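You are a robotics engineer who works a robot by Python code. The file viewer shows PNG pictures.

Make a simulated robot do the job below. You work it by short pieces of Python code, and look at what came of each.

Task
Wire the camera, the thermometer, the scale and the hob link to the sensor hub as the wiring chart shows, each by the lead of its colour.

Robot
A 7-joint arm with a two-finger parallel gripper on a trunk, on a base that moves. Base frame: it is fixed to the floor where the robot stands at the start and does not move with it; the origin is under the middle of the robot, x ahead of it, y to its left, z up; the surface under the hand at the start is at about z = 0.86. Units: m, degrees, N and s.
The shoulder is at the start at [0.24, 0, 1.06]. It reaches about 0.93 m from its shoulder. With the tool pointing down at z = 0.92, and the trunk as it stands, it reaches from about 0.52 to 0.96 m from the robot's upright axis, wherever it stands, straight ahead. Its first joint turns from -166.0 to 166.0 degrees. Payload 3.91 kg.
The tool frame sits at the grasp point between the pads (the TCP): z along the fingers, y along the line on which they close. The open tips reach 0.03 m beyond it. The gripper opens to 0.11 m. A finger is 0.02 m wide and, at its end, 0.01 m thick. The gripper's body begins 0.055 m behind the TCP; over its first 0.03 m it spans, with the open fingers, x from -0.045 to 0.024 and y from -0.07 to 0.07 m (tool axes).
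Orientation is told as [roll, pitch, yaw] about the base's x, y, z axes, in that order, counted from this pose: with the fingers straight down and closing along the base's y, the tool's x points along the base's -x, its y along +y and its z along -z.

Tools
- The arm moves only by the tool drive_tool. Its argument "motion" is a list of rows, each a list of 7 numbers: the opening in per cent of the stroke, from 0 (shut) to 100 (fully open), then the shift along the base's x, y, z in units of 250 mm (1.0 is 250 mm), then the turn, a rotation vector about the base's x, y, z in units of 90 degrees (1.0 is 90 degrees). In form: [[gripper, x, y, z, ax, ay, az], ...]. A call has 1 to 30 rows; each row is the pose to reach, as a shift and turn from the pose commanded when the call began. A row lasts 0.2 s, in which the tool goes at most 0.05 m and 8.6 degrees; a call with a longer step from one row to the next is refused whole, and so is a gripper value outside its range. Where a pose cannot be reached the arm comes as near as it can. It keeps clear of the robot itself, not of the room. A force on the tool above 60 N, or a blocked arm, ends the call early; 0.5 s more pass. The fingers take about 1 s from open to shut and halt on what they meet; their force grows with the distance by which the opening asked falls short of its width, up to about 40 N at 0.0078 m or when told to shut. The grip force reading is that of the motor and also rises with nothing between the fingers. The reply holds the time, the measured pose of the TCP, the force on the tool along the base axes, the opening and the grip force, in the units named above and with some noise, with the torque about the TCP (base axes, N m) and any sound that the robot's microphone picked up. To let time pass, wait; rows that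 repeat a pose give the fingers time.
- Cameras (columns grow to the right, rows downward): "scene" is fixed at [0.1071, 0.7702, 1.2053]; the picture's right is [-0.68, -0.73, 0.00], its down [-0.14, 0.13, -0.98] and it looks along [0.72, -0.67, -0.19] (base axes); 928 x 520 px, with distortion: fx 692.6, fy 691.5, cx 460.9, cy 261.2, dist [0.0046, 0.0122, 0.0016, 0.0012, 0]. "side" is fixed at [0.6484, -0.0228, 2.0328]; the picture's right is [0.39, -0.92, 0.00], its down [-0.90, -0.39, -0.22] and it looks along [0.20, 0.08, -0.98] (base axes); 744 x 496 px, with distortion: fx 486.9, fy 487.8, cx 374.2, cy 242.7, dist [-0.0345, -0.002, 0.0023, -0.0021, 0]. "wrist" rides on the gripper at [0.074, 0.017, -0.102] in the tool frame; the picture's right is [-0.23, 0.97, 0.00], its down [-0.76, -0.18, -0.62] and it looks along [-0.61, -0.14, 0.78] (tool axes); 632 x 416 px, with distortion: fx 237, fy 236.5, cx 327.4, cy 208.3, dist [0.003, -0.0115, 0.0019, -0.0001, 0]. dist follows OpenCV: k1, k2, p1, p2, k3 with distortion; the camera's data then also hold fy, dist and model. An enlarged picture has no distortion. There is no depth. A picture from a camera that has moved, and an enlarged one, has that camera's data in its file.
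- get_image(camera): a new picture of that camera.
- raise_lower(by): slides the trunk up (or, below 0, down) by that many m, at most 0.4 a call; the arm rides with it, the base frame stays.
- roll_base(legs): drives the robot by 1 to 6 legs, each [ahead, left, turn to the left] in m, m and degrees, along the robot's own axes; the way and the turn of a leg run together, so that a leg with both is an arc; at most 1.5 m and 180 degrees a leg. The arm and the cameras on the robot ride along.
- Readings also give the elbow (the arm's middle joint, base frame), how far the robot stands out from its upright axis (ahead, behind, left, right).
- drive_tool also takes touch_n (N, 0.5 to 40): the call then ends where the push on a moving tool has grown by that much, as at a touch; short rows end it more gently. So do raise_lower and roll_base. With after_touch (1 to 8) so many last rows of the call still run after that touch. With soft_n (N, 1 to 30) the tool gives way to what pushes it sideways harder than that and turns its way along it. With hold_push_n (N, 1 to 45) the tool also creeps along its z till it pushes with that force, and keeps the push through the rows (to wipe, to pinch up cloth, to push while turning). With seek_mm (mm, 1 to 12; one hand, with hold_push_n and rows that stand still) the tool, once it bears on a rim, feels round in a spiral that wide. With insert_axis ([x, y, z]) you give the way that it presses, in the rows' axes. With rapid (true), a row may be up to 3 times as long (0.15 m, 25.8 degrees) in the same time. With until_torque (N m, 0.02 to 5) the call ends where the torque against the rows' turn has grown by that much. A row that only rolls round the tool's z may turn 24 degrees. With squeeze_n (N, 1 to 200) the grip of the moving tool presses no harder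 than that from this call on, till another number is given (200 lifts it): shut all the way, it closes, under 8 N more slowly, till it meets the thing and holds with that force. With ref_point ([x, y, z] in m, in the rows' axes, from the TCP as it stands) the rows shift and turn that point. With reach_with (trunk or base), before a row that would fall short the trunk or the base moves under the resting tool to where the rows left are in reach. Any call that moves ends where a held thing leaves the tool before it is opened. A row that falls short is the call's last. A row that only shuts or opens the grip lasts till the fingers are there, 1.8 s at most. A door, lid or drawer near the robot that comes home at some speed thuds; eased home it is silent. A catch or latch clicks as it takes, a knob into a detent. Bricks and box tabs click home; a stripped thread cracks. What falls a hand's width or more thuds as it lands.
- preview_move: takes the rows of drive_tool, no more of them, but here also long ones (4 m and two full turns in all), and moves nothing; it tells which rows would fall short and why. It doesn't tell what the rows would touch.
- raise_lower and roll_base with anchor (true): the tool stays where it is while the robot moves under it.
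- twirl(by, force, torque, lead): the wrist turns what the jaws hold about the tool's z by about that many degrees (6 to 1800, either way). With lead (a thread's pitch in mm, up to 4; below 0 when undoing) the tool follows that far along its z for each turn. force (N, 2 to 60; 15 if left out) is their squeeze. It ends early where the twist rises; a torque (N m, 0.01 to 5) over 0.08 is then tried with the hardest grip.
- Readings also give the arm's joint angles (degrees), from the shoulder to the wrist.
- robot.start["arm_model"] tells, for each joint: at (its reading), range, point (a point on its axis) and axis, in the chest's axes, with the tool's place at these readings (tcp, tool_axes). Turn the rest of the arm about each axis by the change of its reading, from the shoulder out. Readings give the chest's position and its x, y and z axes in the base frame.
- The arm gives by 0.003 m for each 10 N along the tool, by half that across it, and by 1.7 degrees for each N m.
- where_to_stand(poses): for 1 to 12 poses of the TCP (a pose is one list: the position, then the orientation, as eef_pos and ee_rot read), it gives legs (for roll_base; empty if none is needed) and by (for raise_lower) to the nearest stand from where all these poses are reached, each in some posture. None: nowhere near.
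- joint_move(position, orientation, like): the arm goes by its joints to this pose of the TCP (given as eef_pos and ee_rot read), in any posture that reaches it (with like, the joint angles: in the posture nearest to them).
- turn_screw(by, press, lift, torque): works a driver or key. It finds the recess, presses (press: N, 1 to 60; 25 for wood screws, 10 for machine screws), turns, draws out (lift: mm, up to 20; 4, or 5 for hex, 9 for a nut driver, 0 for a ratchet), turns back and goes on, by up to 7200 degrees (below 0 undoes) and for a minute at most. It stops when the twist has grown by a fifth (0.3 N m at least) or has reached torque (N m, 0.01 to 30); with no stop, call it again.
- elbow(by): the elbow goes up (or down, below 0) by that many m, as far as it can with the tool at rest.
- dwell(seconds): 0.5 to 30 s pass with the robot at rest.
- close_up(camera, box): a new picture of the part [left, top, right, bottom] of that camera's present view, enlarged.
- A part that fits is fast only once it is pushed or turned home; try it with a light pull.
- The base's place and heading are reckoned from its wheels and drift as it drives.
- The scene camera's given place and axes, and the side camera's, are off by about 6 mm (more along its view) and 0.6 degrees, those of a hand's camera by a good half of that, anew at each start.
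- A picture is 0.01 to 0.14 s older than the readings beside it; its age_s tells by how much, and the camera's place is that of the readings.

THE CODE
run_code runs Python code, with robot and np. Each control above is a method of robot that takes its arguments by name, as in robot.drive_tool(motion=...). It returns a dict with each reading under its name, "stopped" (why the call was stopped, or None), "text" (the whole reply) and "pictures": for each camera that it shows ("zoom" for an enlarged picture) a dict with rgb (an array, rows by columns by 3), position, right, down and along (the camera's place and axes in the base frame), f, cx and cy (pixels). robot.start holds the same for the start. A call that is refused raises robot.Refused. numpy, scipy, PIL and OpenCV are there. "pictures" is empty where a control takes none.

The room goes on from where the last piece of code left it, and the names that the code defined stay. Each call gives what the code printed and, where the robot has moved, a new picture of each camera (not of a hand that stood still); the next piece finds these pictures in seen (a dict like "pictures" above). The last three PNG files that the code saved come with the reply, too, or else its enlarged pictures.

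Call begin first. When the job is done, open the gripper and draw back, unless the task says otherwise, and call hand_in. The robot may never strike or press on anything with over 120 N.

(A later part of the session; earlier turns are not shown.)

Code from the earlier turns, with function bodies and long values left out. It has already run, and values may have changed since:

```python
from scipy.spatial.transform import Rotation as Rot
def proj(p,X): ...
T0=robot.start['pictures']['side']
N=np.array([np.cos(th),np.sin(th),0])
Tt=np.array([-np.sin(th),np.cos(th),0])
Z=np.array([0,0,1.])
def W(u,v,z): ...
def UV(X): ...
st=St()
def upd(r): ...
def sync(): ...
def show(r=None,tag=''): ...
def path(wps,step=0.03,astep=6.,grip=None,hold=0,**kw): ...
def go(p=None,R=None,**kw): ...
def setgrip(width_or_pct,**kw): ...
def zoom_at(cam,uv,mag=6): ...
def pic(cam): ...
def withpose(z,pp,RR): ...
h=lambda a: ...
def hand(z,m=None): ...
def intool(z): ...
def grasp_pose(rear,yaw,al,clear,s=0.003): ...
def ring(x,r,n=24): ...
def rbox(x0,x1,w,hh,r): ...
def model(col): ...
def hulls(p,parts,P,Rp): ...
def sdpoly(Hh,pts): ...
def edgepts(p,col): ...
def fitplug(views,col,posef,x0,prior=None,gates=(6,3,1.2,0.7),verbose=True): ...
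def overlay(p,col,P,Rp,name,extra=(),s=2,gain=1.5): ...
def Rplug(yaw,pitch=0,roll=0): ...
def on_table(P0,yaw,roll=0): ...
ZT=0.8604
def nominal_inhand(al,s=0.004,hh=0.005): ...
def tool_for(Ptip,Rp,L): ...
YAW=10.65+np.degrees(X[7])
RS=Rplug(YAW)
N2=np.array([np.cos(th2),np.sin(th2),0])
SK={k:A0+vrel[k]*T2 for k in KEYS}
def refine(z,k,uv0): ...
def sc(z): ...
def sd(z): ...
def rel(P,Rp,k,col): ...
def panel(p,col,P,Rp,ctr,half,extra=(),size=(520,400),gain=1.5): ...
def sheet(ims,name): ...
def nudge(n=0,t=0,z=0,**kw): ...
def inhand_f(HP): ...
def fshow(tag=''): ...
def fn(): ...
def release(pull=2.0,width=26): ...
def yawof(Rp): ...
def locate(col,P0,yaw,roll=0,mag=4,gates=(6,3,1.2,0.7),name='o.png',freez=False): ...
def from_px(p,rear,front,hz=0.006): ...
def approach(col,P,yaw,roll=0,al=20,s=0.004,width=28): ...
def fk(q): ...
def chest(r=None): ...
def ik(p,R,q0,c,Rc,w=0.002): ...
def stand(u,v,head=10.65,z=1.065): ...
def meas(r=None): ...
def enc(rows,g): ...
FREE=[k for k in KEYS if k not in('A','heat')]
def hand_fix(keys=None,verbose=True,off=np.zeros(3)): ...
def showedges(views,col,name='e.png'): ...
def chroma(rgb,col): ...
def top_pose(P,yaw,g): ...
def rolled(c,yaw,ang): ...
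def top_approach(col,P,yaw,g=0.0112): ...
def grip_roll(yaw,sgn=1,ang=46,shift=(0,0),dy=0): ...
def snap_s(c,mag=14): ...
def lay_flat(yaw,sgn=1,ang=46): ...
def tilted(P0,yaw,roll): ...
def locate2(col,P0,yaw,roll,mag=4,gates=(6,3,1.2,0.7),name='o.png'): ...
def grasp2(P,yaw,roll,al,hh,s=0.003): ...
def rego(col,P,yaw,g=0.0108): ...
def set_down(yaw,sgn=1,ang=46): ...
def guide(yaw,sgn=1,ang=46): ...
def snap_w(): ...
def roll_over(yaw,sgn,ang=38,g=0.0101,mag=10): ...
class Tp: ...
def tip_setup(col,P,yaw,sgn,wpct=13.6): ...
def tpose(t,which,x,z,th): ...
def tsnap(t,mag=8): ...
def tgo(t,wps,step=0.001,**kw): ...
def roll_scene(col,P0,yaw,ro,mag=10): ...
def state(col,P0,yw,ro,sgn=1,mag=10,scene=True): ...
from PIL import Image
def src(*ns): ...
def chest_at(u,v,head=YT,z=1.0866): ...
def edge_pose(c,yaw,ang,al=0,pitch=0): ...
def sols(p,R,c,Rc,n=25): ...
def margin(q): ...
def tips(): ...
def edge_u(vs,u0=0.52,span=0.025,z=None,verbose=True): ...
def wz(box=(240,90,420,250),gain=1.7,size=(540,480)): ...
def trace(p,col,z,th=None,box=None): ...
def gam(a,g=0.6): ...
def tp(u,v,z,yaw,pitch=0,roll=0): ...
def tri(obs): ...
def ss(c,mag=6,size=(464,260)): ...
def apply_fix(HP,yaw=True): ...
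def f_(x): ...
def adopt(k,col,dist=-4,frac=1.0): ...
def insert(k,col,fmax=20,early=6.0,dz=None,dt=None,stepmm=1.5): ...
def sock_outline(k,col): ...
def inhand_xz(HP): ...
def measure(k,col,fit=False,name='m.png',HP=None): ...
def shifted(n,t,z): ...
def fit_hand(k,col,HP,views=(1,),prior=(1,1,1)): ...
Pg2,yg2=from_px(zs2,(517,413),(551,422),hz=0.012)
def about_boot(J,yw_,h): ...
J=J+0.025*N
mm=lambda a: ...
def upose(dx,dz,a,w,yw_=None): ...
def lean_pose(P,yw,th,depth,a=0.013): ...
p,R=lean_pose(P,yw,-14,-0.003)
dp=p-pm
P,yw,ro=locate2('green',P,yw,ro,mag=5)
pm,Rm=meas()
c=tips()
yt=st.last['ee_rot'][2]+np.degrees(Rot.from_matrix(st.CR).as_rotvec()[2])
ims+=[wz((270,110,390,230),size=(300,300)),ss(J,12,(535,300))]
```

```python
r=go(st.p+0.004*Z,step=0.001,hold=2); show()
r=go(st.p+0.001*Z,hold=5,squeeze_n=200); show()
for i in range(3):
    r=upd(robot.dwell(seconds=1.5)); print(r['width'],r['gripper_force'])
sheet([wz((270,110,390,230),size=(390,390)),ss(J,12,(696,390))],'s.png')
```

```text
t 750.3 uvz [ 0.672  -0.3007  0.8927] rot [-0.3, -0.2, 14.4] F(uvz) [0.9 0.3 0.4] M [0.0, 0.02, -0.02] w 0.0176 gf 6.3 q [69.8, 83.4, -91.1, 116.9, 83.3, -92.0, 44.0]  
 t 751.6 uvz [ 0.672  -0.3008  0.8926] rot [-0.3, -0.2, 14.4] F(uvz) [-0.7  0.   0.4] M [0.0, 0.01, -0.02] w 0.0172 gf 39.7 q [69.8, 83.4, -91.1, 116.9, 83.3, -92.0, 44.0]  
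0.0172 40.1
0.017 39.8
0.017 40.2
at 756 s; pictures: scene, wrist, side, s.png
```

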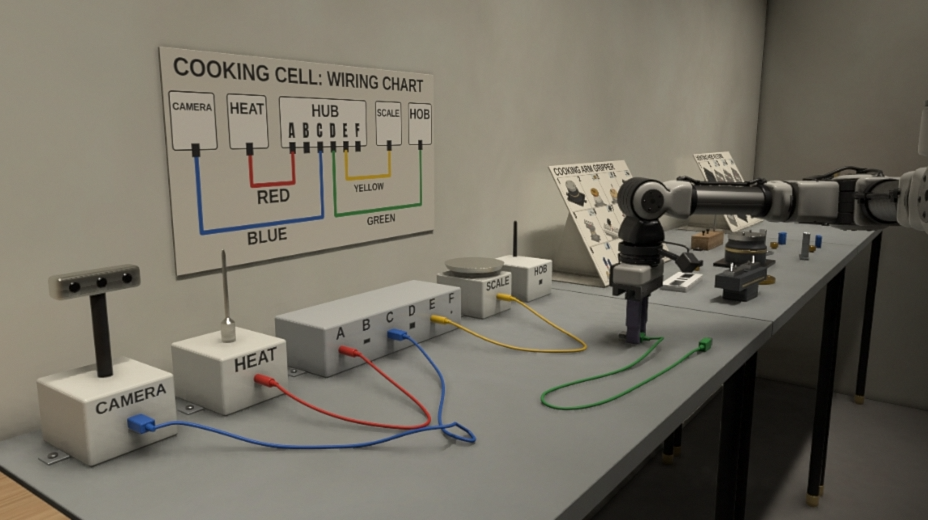

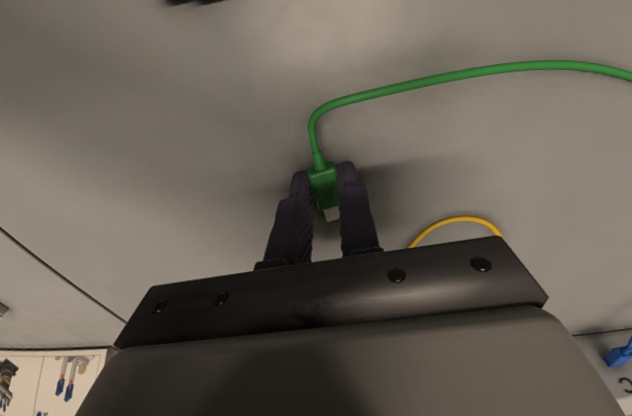

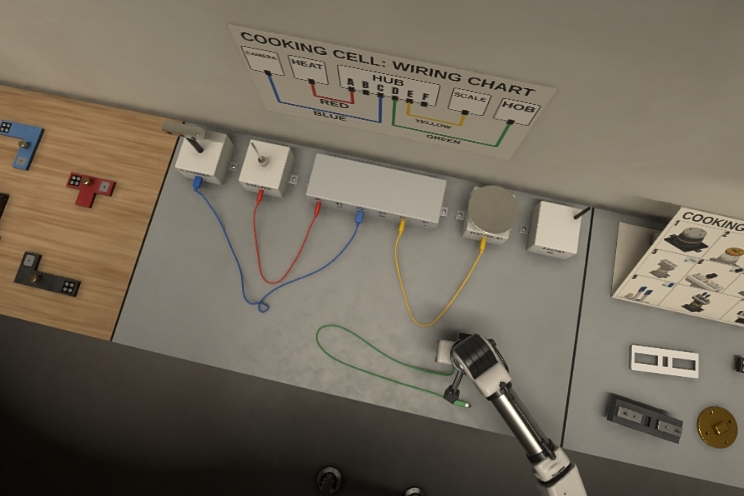

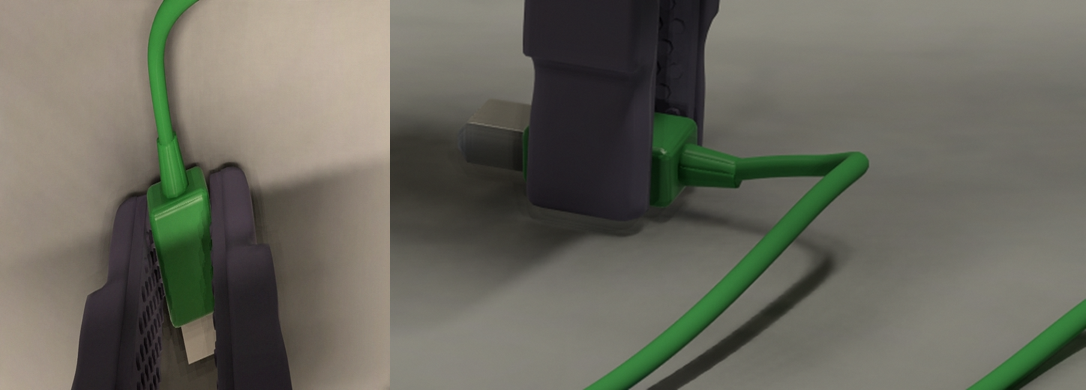

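```python
k='D'; col='green'
st.Ph,st.Rh=nominal_inhand(0,0.003,0.0072); st.Rh=st.Rh@Rplug(0,0,-6)
r=go(st.p+0.03*Z,step=0.006)
r=path([tp(0.70,-0.28,0.97,YAW,0),tp(0.76,-0.22,1.02,YAW,0)],step=0.012,hold=1); show()
r=upd(robot.roll_base(legs=[[0.12,0.0,0]],anchor=True)); sync(); show()
r=path([tp(0.84,-0.11,0.97,YAW,0),tp(0.875,-0.082,0.92,YAW,0)],step=0.012,hold=3); show()
HP=hand_fix(); 
Image.fromarray(pic('wrist')['rgb']).save('o.png')
```

```text
t 761.2 uvz [ 0.7624 -0.2048  1.0495] rot [0.1, 0.0, 11.9] F(uvz) [0.3 0.3 0.5] M [0.02, 0.01, 0.0] w 0.017 gf 40.0 q [47.1, 97.0, -77.9, 95.9, 98.3, -101.2, 49.9]  
 t 764.4 uvz [ 0.7601 -0.202   1.0496] rot [0.1, -0.2, 12.0] F(uvz) [-0.1  1.  -0.2] M [0.0, 0.02, 0.01] w 0.017 gf 39.9 q [59.0, 95.2, -73.7, 120.9, 103.0, -101.0, 63.3]  
 t 768.8 uvz [ 0.8775 -0.0637  0.9489] rot [0.1, 0.0, 11.7] F(uvz) [-0.1 -0.6  0.3] M [0.03, -0.02, -0.02] w 0.0166 gf 39.3 q [31.7, 93.2, -89.8, 95.1, 93.3, -89.9, 63.4]  
hand fix ['B', 'F'] d uvz mm [ 2.01 -1.91  1.55] deg [ 0.03 -0.01 -0.07] res [-0.   0.1 -0.  -0. ]
at 769 s; pictures: scene, wrist, side, o.png
```

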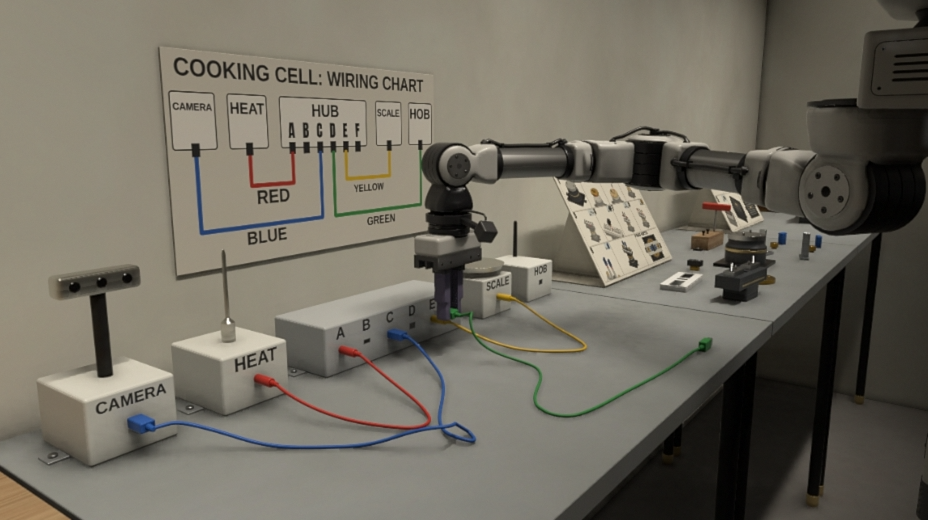

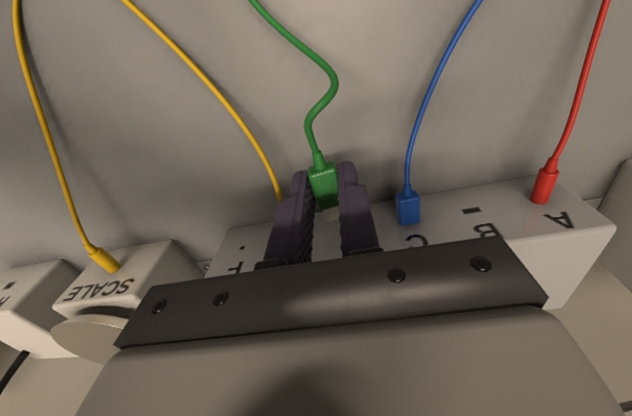

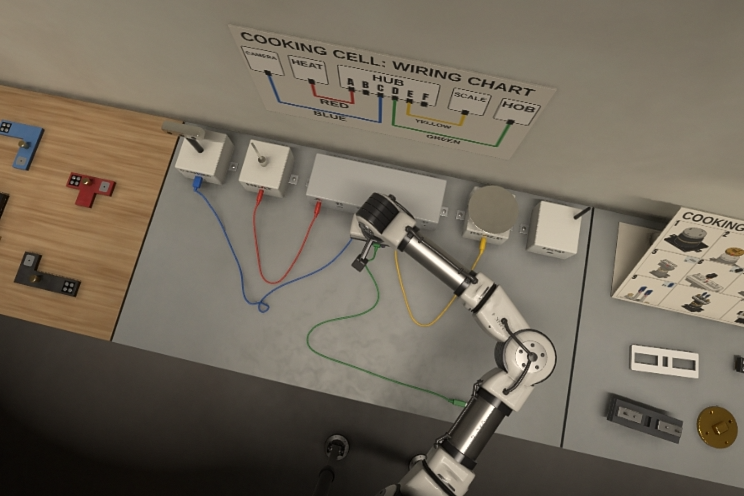

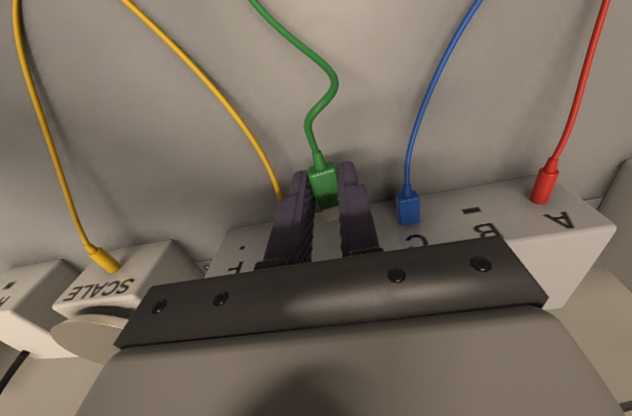

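```python
apply_fix(HP,yaw=False)
for i in range(4):
    r=upd(robot.dwell(seconds=6)); print(r['width'],r['gripper_force'])
    if r['width']<0.0161: break
st.Ph,st.Rh=nominal_inhand(0,0.003,0.007); st.Rh=st.Rh@Rplug(0,0,-1)
p,R=tool_for(SK[k]-0.018*N2,RS,model(col)[3])
r=go(p,R,step=0.008,hold=3); show()
d,e=measure(k,col)
```

```text
fix: shift uv mm [ 2.  -1.9  0. ] yaw 0.0 dz 1.55
0.0166 39.8
0.0163 39.7
0.0162 39.6
0.0162 39.4
 t 794.7 uvz [ 0.9029 -0.0582  0.9192] rot [0.8, 0.0, 11.7] F(uvz) [-0.8 -0.5 -0.7] M [-0.03, 0.02, 0.0] w 0.0162 gf 39.5 q [28.9, 90.3, -91.4, 88.7, 90.7, -87.9, 59.7]  
hand fix ['B', 'F'] d uvz mm [ 1.4  -0.19  1.29] deg [ 0.04  0.   -0.05] res [-0.  0.  0. -0.]
tip-socket (n,t,z) mm [-15.43   0.19   0.54] roll,pitch,yaw [-0.2 -0.   0.1]
at 795 s; pictures: scene, wrist, side, m.png
```

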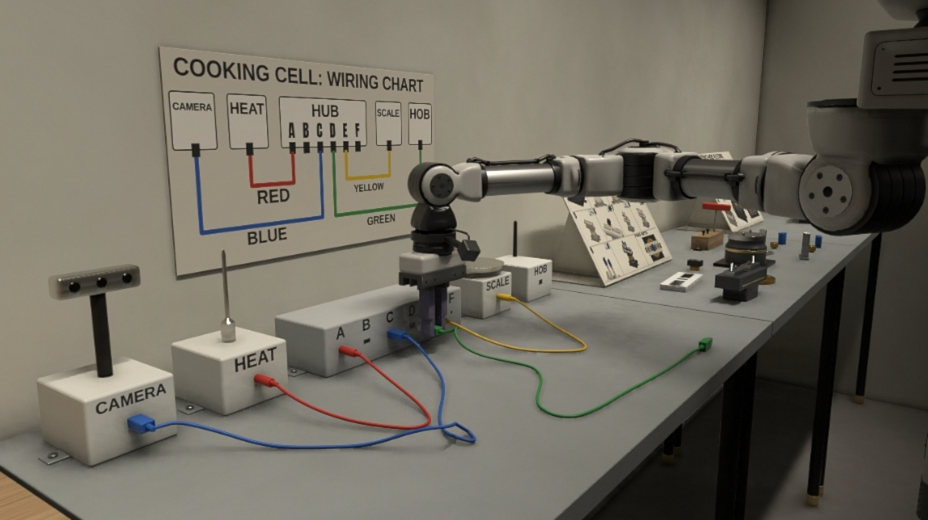

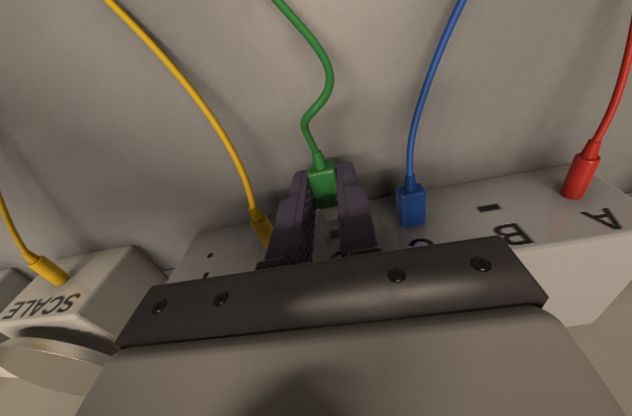

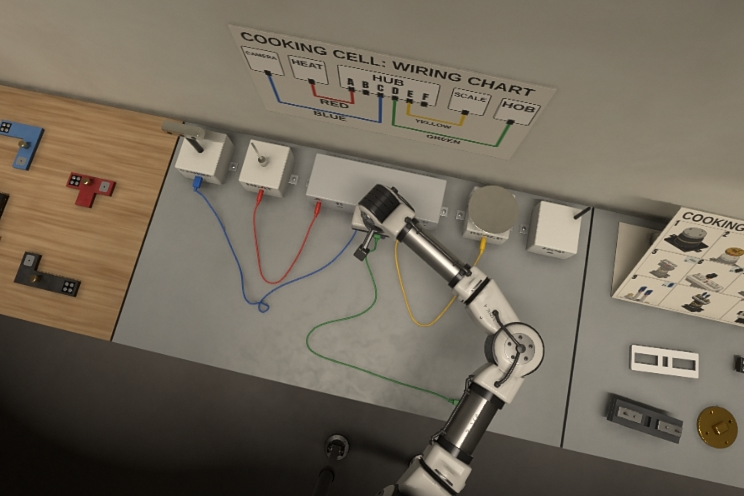

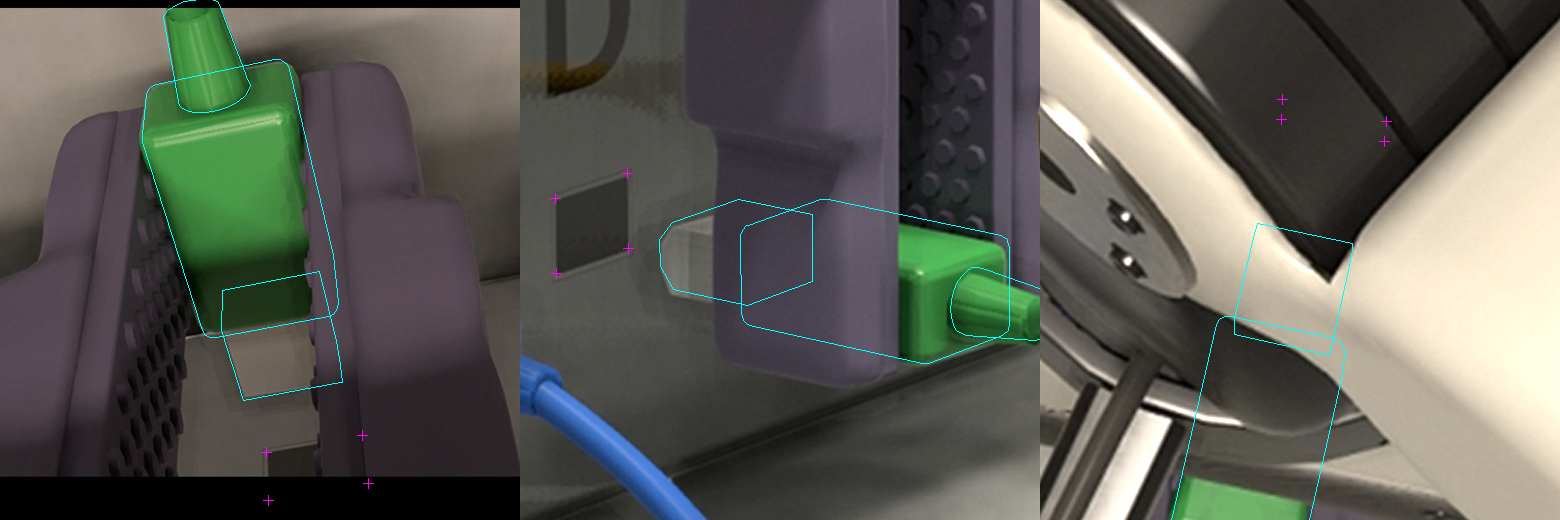

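```python
d,e=measure(k,col,fit=True,name='o.png')
r=adopt(k,col); fshow(); d,e=measure(k,col)
```

```text
hand fix ['B', 'F'] d uvz mm [ 1.4  -0.19  1.29] deg [ 0.04  0.   -0.05] res [-0.  0.  0. -0.]
fit [-0.46  0.54] n [283, 100] rms mm 0.31
tip-socket (n,t,z) mm [-14.97   0.21   0.  ] roll,pitch,yaw [-0.2 -0.   0.1]
 uvz [914.2 -58.3 919.8] F(n,t,z) [ 0.3 -0.2 -0.2] M [-0.03, -0.01, 0.04] w 0.0162  {}
hand fix ['B', 'F'] d uvz mm [0.97 0.51 0.6 ] deg [ 0.04  0.01 -0.04] res [-0.  0.  0. -0.]
tip-socket (n,t,z) mm [-4.3   0.8  -0.28] roll,pitch,yaw [0.2 0.4 0.1]
at 796 s; pictures: scene, wrist, side, o.png, m.png
```

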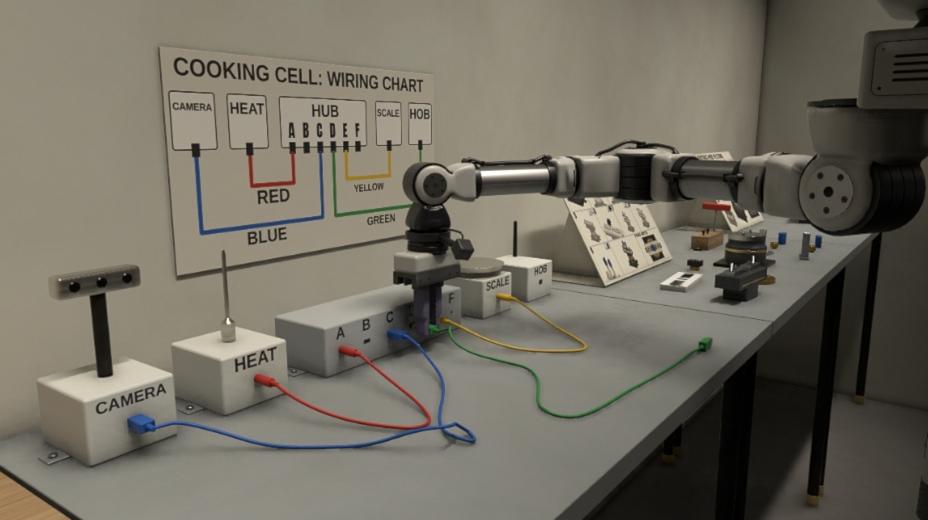

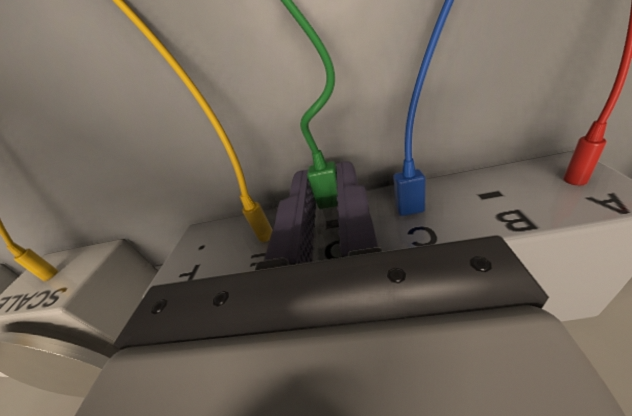

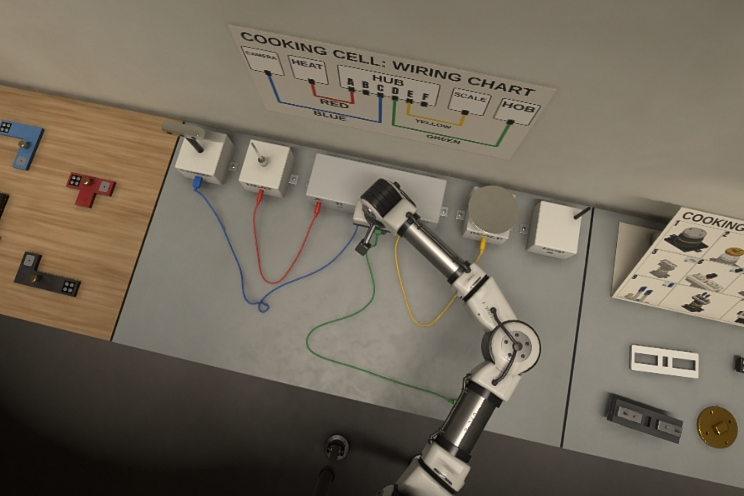

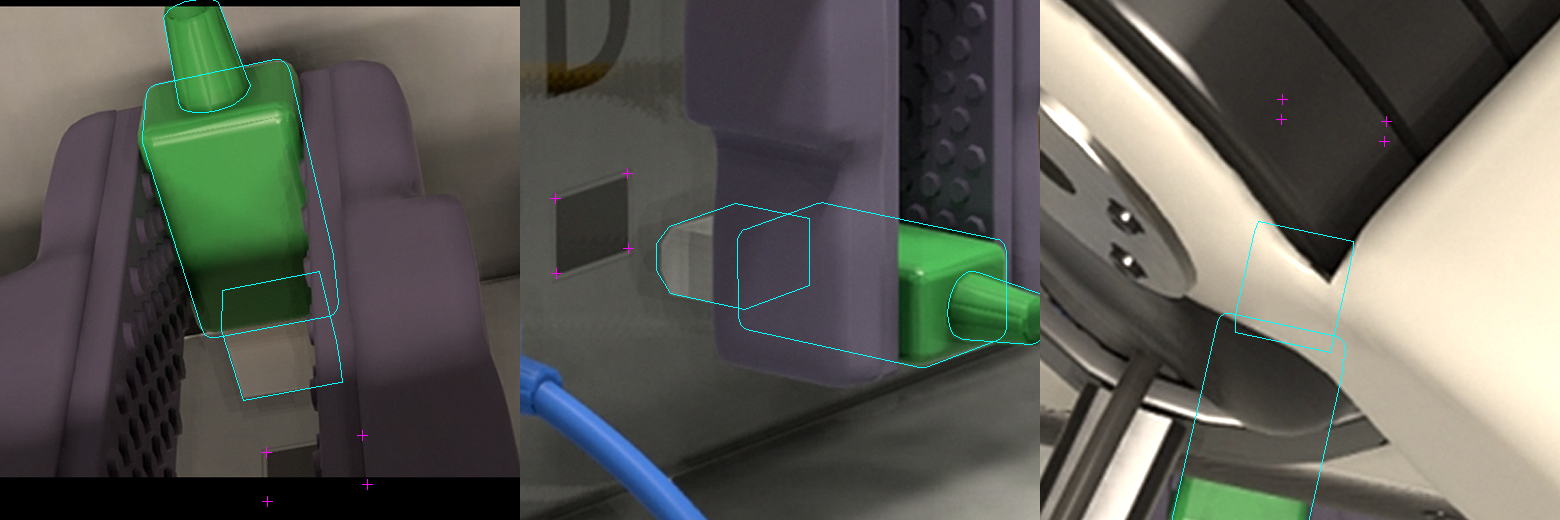

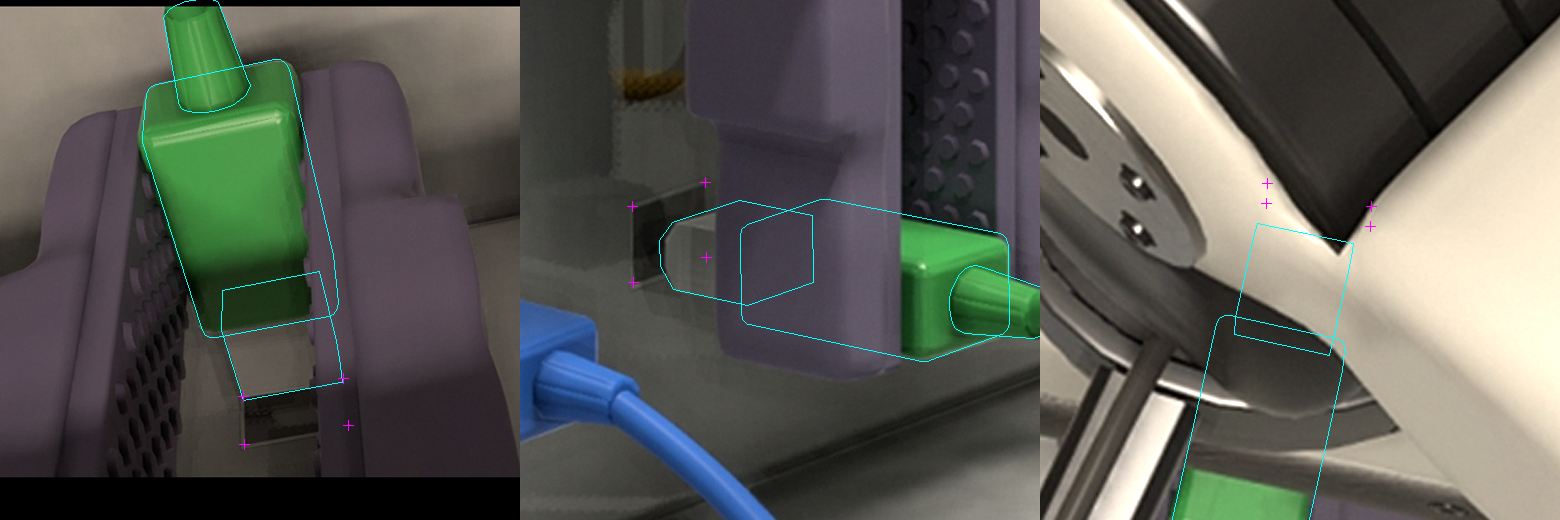

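```python
snap=insert(k,col,dz=0.4,dt=-0.9)
```

```text
cmd 0.0 est -0.0 uvz [917.9 -59.1 920.4] F(n,t,z) [-0.2 -0.2 -0.4] M [-0.01, -0.03, -0.03] w 0.0162  {}
cmd 1.5 est 1.5 uvz [919.4 -60.1 919. ] F(n,t,z) [ 0.1 -0.4  0.2] M [-0.02, -0.01, -0.02] w 0.0162  {}
cmd 3.0 est 2.9 uvz [920.6 -59.2 918.9] F(n,t,z) [-0.2  0.2  1.6] M [0.0, -0.02, 0.0] w 0.0162  {}
cmd 4.5 est 4.0 uvz [921.5 -59.5 919.4] F(n,t,z) [-2.2  0.8  2.2] M [0.04, -0.01, 0.01] w 0.0162  {}
cmd 6.0 est 4.6 uvz [922.1 -59.4 919.1] F(n,t,z) [-5.6  1.1  2.7] M [0.02, 0.08, 0.04] w 0.0156  {}
cmd 7.5 est 6.3 uvz [925.9 -59.3 920.2] F(n,t,z) [-5.   1.2  2.4] M [0.03, 0.05, 0.0] w 0.0156  {}
cmd 9.0 est 7.8 uvz [925.5 -58.7 919.1] F(n,t,z) [-4.8 -0.2  0.7] M [-0.07, 0.09, -0.03] w 0.0156  {}
cmd 10.5 est 8.9 uvz [926.  -58.7 919.1] F(n,t,z) [-6.6 -0.2  0.6] M [-0.05, 0.13, 0.0] w 0.0156  {}
cmd 12.0 est 9.6 uvz [927.8 -58.  919.6] F(n,t,z) [-9.6  0.1  0.8] M [-0.06, 0.15, 0.0] w 0.0156  {}
cmd 13.5 est 10.9 uvz [928.3 -58.  919.7] F(n,t,z) [-10.5  -0.1   1.1] M [-0.09, 0.2, 0.05] w 0.0156  {}
cmd 15.0 est 12.3 uvz [930.6 -59.  919.5] F(n,t,z) [-10.8  -1.    2.7] M [-0.05, 0.17, -0.01] w 0.0156  {}
cmd 16.5 est 13.8 uvz [930.9 -59.  918.4] F(n,t,z) [-10.9   0.4   2.2] M [-0.03, 0.16, 0.02] w 0.0156  {'heard': 'snap'}
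    ['heard: snap']
cmd 18.0 est 15.0 uvz [932.2 -59.8 919.1] F(n,t,z) [-11.9  -0.3   0.5] M [-0.11, 0.22, 0.03] w 0.0156  {}
cmd 19.5 est 15.6 uvz [932.2 -59.8 919.1] F(n,t,z) [-15.6  -0.    1.3] M [-0.05, 0.26, -0.04] w 0.0156  {}
snap True
hand fix ['B', 'F'] d uvz mm [1.16 1.57 1.78] deg [ 0.08  0.01 -0.09] res [ 0.   0.1 -0.  -0.1]
tip-socket (n,t,z) mm [13.55  0.   -0.19] roll,pitch,yaw [0.2 1.2 0.1]
at 809 s; pictures: scene, wrist, side, m.png
```

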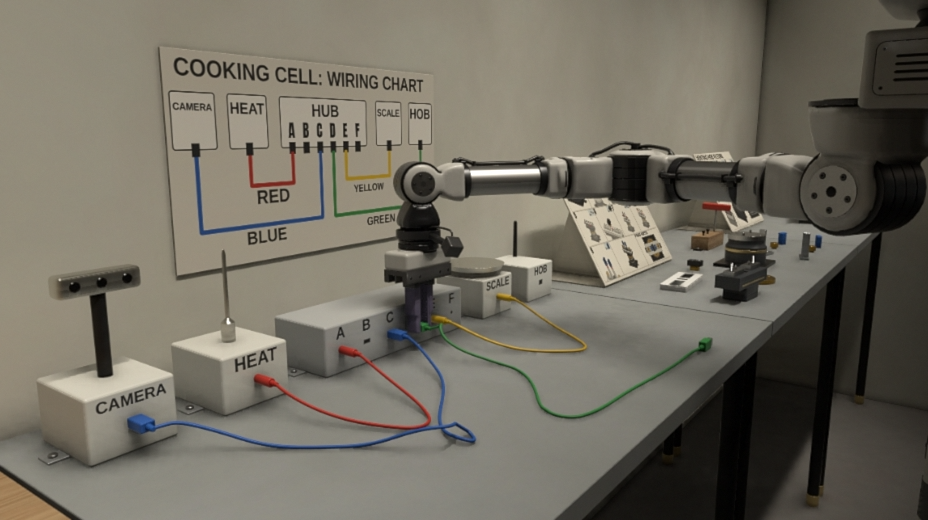

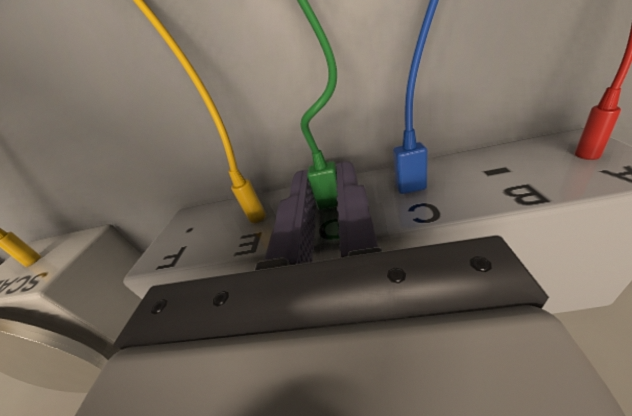

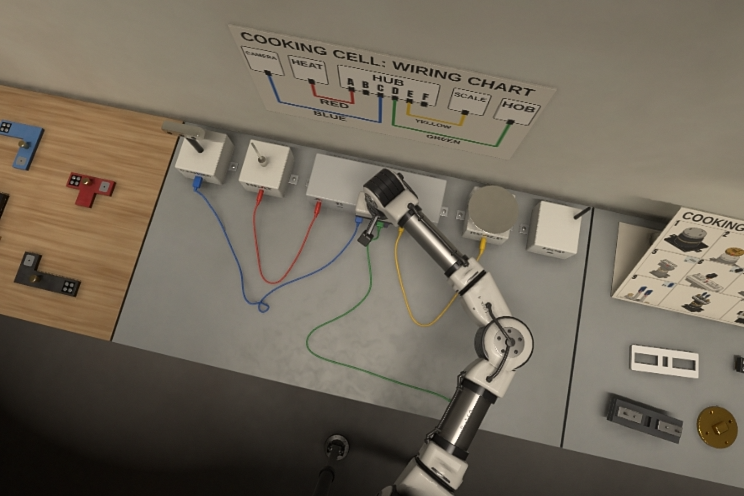

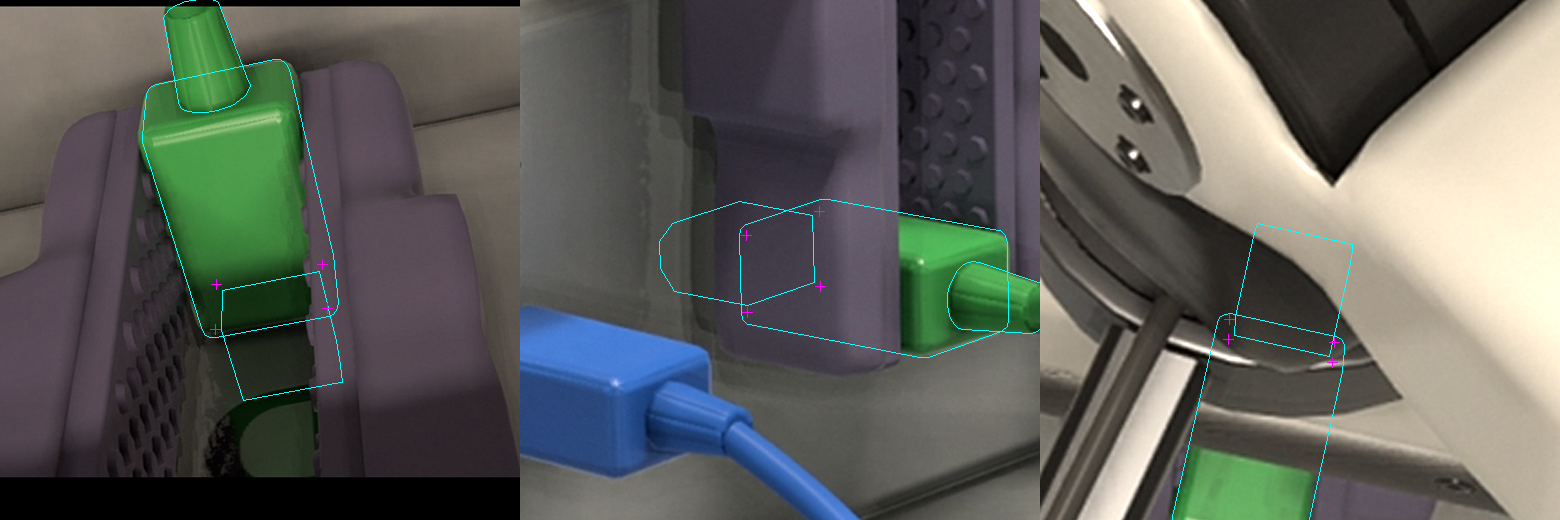

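```python
release(pull=1.2,width=24)
r=go(st.p+0.04*Z-0.008*N2,step=0.008,hold=1); FREE.remove('D'); show()
i0=ss(SK['D']-0.015*N2,10,(696,390))
r=path([tp(0.84,-0.1,0.98,YAW,0)],step=0.02)
r=upd(robot.roll_base(legs=[[-0.12,-0.06,0]],anchor=True)); sync()
r=path([tp(0.88,-0.13,0.945,YAW,-20)],step=0.02,grip=4,hold=3); show()
HP=hand_fix(); apply_fix(HP,yaw=False); HP=hand_fix(); apply_fix(HP,yaw=False)
sheet([i0,ss(W(0.58,-0.3,ZT),8,(696,390))],'o.png')
zs2=sd(zoom_at('side',proj(sd(T0),W(0.66,-0.2,ZT)),3)); Image.fromarray(zs2['rgb']).save('s.png')
```

```text
ease uvz [932.1 -59.8 919. ] F(n,t,z) [-8.8  0.2  0.7] M [-0.02, 0.19, -0.01] w 0.0156  {}
ease uvz [932.  -59.8 918.9] F(n,t,z) [-4.3  0.5  0.1] M [0.0, 0.08, 0.01] w 0.0156  {}
ease uvz [932.  -59.9 918.9] F(n,t,z) [-2.4  2.3  0.2] M [0.05, 0.06, 0.02] w 0.0156  {}
ease uvz [931.9 -60.  918.8] F(n,t,z) [1.9 2.2 0.2] M [0.05, -0.03, 0.03] w 0.0156  {}
rest uvz [932.  -60.  918.8] F(n,t,z) [-2.5  2.1  0.2] M [0.06, 0.02, 0.0] w 0.0156  {}
open uvz [933.  -60.  919.7] F(n,t,z) [ 0.2  0.3 -0.1] M [-0.03, 0.02, -0.02] w 0.0266  {}
 t 816.9 uvz [ 0.9238 -0.0584  0.9589] rot [1.3, 0.3, 11.8] F(uvz) [ 0.6 -0.3  0. ] M [-0.03, -0.01, 0.01] w 0.0266 gf 0.1 q [27.0, 94.0, -89.5, 83.1, 94.9, -90.1, 56.0]  
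 t 823.0 uvz [ 0.87   -0.1097  0.9724] rot [0.1, -20.2, 11.6] F(uvz) [ 0.4  0.2 -0.8] M [-0.01, -0.02, -0.04] w 0.0035 gf 0.0 q [26.6, 96.2, -92.1, 85.2, 78.8, -78.1, 60.6]  
hand fix ['B', 'F'] d uvz mm [-0.69 -2.16  1.7 ] deg [ 0.06  0.   -0.07] res [ 0.   0.1 -0.1 -0. ]
fix: shift uv mm [-0.7 -2.2  0. ] yaw 0.0 dz 1.7
hand fix ['B', 'F'] d uvz mm [-0.02 -0.06  1.7 ] deg [ 0.07  0.   -0.04] res [ 0.   0.1 -0.  -0. ]
fix: shift uv mm [-0.  -0.1  0. ] yaw 0.0 dz 1.7
at 823 s; pictures: scene, wrist, side, o.png, s.png
```

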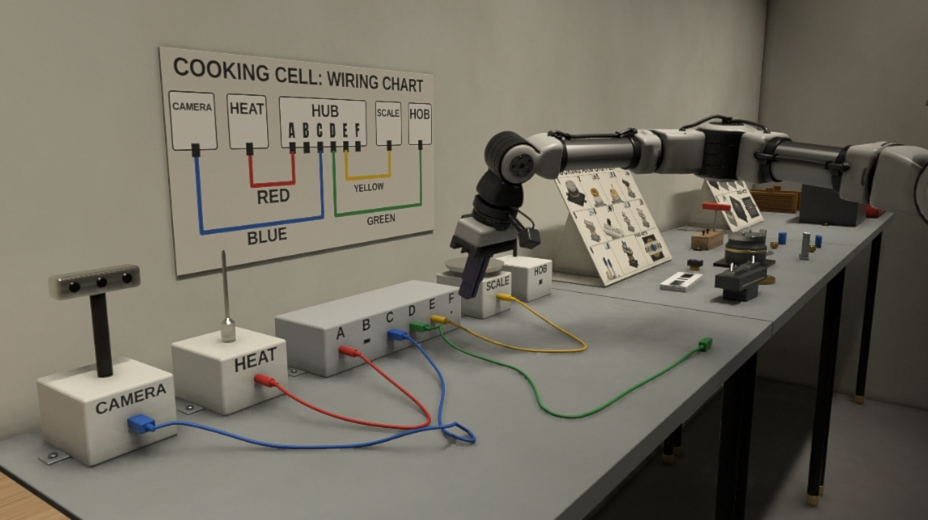

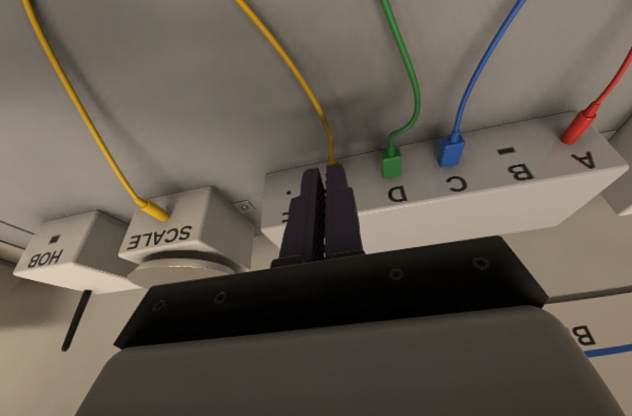

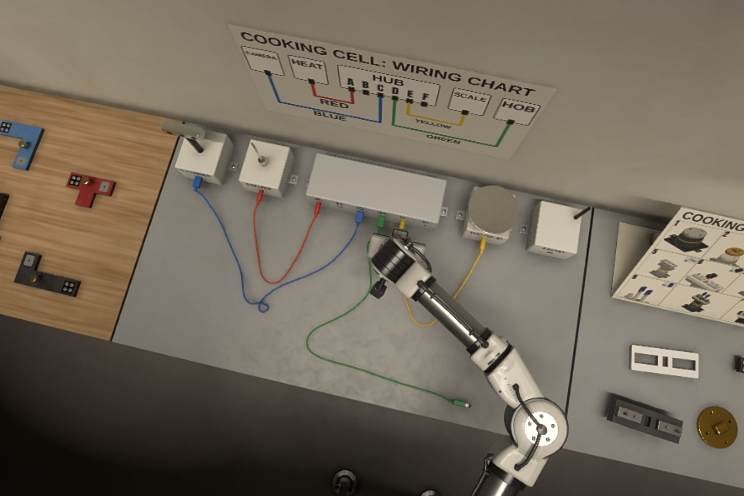

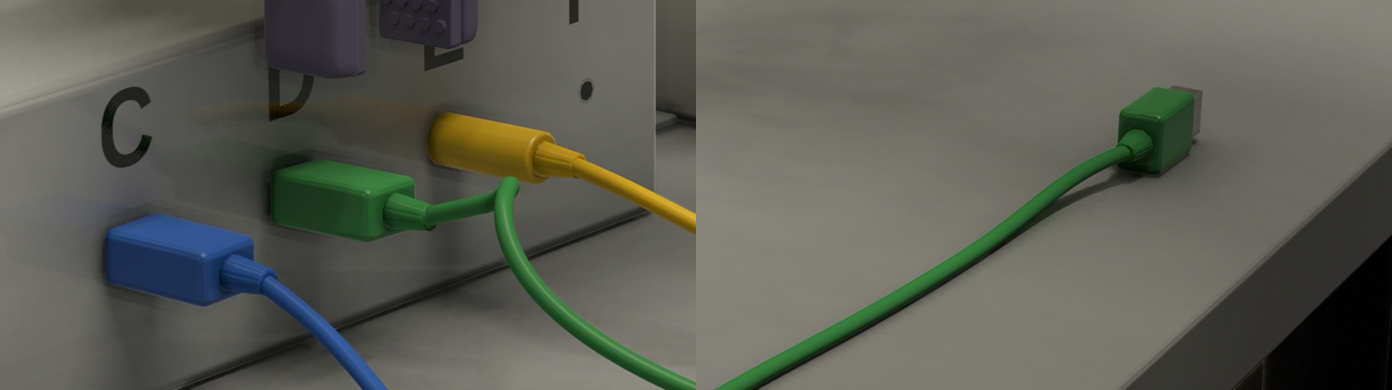

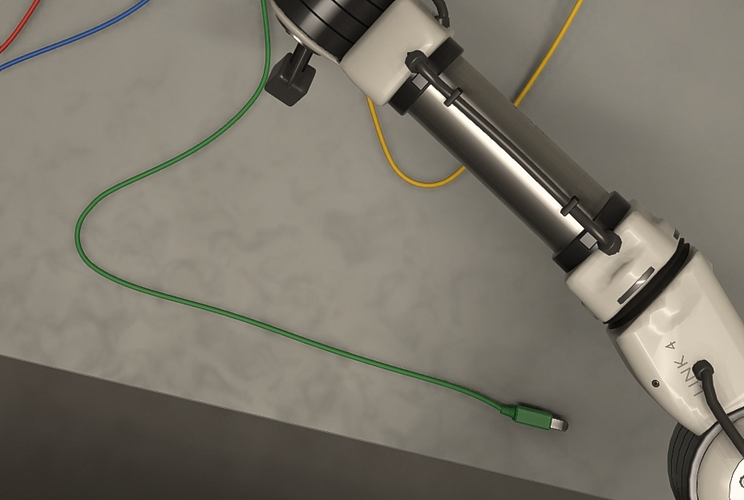

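```python
c2=np.array([Pg2[0],Pg2[1],ZT+0.04]); yg2=-85
r=path([tp(0.75,-0.2,0.97,YAW,-10),rolled(c2+0.03*Z+0.04*N,-40,0),rolled(c2+0.014*Rplug(yg2)[:,0],yg2,0)],step=0.03,astep=8,grip=24,hold=2); show()
P,yaw=locate('green',Pg2,yg2,90,mag=4,gates=(8,5,3,1.2,0.7)); print(UV(P),yaw)
P,yaw=top_approach('green',P,yaw,g=0.0103)
r=setgrip(0,squeeze_n=14); r=upd(robot.dwell(seconds=0.5)); show()
assert 0.009<st.last['width']<0.013
J=tips()-0.0235*Rplug(yaw)[:,0]
r=go(st.p+0.002*Z,step=0.002)
J1=J+0.085*N-0.03*Tt
r=path([about_boot(J+(J1-J)*s,yaw+15*s,0.0123) for s in(0.5,1)],step=0.008,astep=6); J=J1; yaw+=15
r=path([about_boot(J+0.025*N*s,yaw+110*s,0.0123) for s in np.linspace(0.1,1,10)],step=0.01,astep=6,hold=2); show()
J=J+0.025*N; yaw=yaw+110
sheet([ss(J,7,(696,390)),wz((170,20,470,250),size=(510,390))],'o.png')
```

```text
t 827.3 uvz [ 0.5686 -0.3294  0.9309] rot [0.0, -0.3, -84.1] F(uvz) [ 0.6 -0.6  0.4] M [0.0, 0.01, -0.03] w 0.0265 gf 0.0 q [78.4, 95.5, -92.1, 138.0, 92.1, -84.7, 155.2]  
fit [1.93 2.41 5.38] n [424] rms mm 0.19
[ 0.5677 -0.3306  0.8684] -79.62076805374807
 t 828.3 uvz [ 0.5722 -0.3277  0.9208] rot [0.0, -0.2, -78.9] F(uvz) [1.1 0.2 0.2] M [-0.01, 0.02, -0.02] w 0.0289 gf 0.1 q [77.7, 94.6, -93.7, 137.3, 90.4, -84.3, 150.0]  
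fit [ 0.15  0.17 -0.21] n [443] rms mm 0.21
 uvz [ 570.3 -326.3  898.7] F(n,t,z) [ 0.2 -0.1 -0.2] M [0.0, 0.0, -0.01] w 0.0289  {}
fit [-0.33  0.6   0.25] n [304] rms mm 0.2
tips-rear mm [14.2 -0.5  0.3] yaw diff -0.7
 t 832.4 uvz [ 0.5703 -0.3262  0.8987] rot [0.0, -0.2, -78.8] F(uvz) [-1.  -1.   0.3] M [0.0, 0.01, 0.03] w 0.0111 gf 15.9 q [77.3, 93.1, -97.0, 137.4, 86.9, -83.2, 150.6]  
 t 840.2 uvz [ 0.6992 -0.3181  0.9018] rot [0.1, 0.0, 46.2] F(uvz) [-0.9  0.5 -1. ] M [0.01, 0.02, 0.0] w 0.0111 gf 15.9 q [62.2, 91.6, -95.4, 113.2, 89.4, -84.4, 16.6]
at 840 s; pictures: scene, wrist, side, s.png, o.png
```

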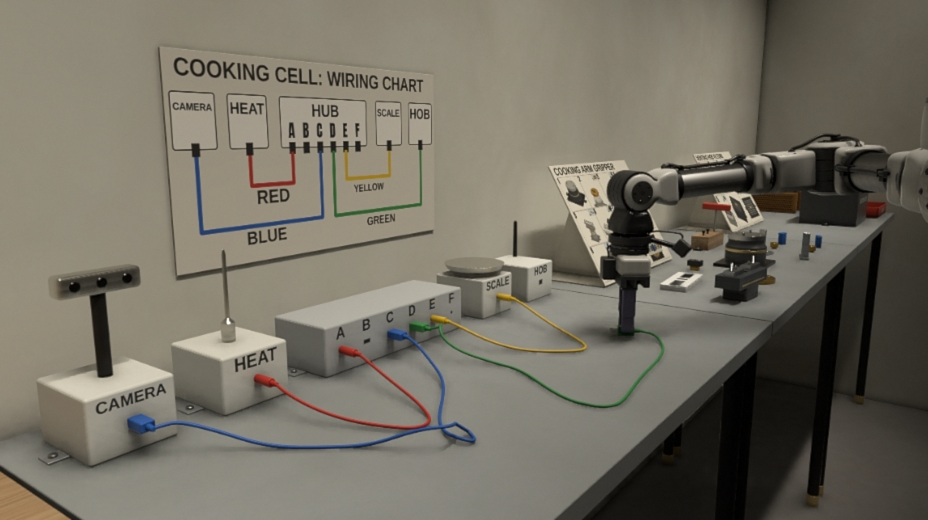

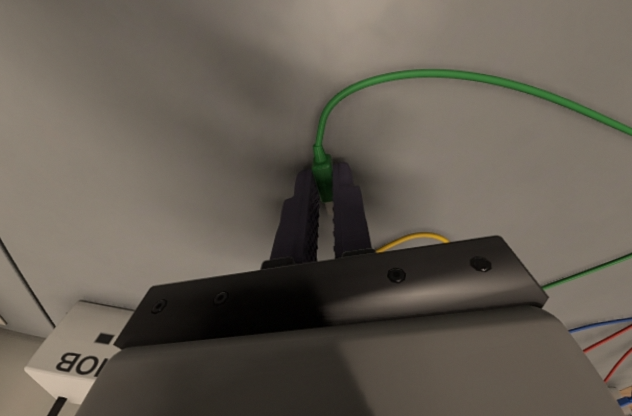

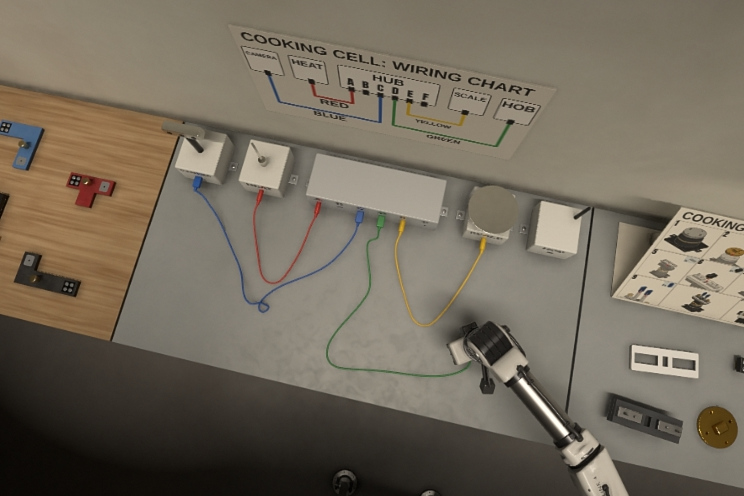

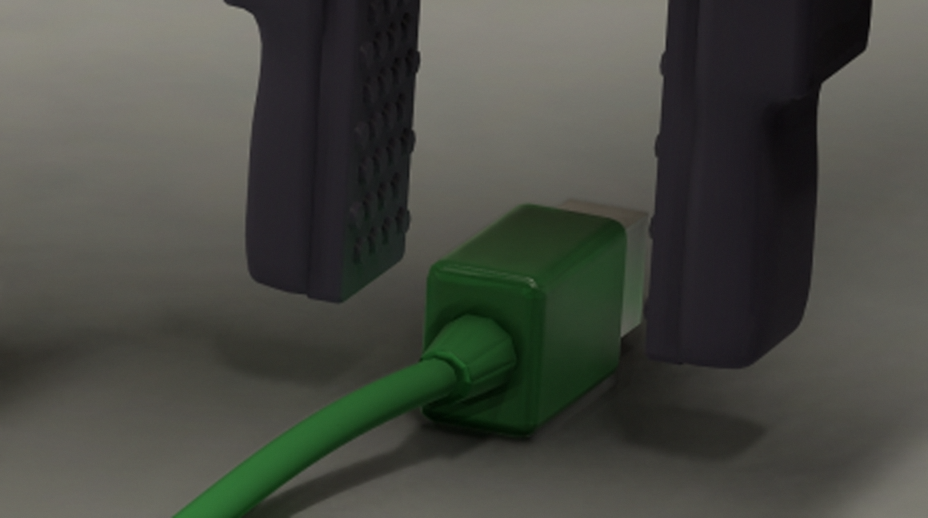

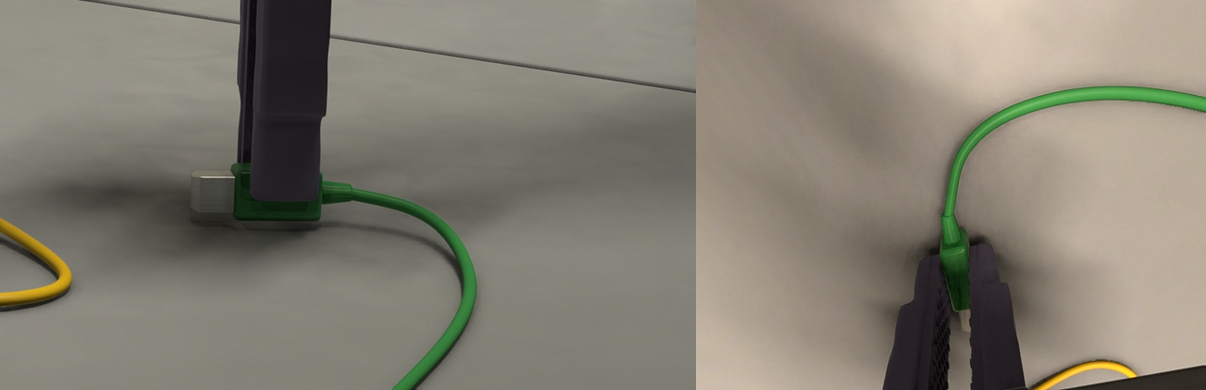

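```python
r=go(st.p-0.005*Z,step=0.0007,touch_n=2.0); fshow('touch')
r=setgrip(13.5); r=go(st.p+0.0028*Z,step=0.001,hold=2); fshow()
r=setgrip(0,squeeze_n=14); r=upd(robot.dwell(seconds=0.5)); show()
assert 0.009<st.last['width']<0.013
ims=[ss(J,12,(464,260))]
r=go(st.p+0.014*Z,step=0.003)
c=roll_over(yaw,+1,mag=9)
P0=tips()-0.014*Rplug(yaw)[:,0]+0.003*Rplug(yaw)[:,1]
P,yw,ro=locate2('green',P0,yaw,-20,mag=5); print(UV(P),yw,ro)
```

```text
!! stopped: stopped in row 7: the force on the tool changed by as much as was asked; the commanded pose now lies on the row's line, as far along as the tool got
touch uvz [ 699.6 -317.3  898.5] F(n,t,z) [-0.4  0.6 -0.3] M [0.02, -0.03, 0.01] w 0.0111 STOP {}
 uvz [ 699.1 -317.3  902.1] F(n,t,z) [ 0.1 -0.1  0.2] M [-0.03, 0.02, -0.01] w 0.0153  {}
 t 845.4 uvz [ 0.699  -0.3172  0.9021] rot [0.1, 0.0, 45.9] F(uvz) [-0.5 -0.6  0.1] M [0.01, 0.01, 0.03] w 0.0114 gf 11.5 q [62.2, 91.5, -95.4, 113.3, 89.3, -84.5, 16.7]  
 t 848.9 uvz [ 0.7101 -0.3337  0.9096] rot [38.0, -0.3, 46.5] F(uvz) [-0.1 -0.7  0.5] M [-0.04, -0.03, 0.02] w 0.0114 gf 11.0 q [62.4, 79.8, -88.4, 89.6, 117.5, -95.7, -5.4]  
[0.5461, -0.4791, 1.0687]
!! stopped: stopped in row 10: the force on the tool changed by as much as was asked; the commanded pose now lies on the row's line, as far along as the tool got
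touch uvz [ 709.  -333.1  896.1] F(n,t,z) [0.6 0.5 0.7] M [-0.01, 0.02, -0.01] w 0.0114 STOP {}
tips above table 0.012027621676067413
drag uvz [ 716.1 -340.   895.7] F(n,t,z) [-0.3  0.7  1. ] M [0.02, 0.08, -0.01] w 0.0145  {}
down uvz [ 718.1 -345.2  897.2] F(n,t,z) [0.  0.1 0.6] M [0.03, 0.03, 0.02] w 0.0144  {}
fit [ 1.07  5.23 -5.81  0.22] n [434] rms mm 0.08
[ 0.6943 -0.353   0.8688] 39.61109198982659 -19.78011621222167
at 857 s; pictures: scene, wrist, side, s.png, o.png
```

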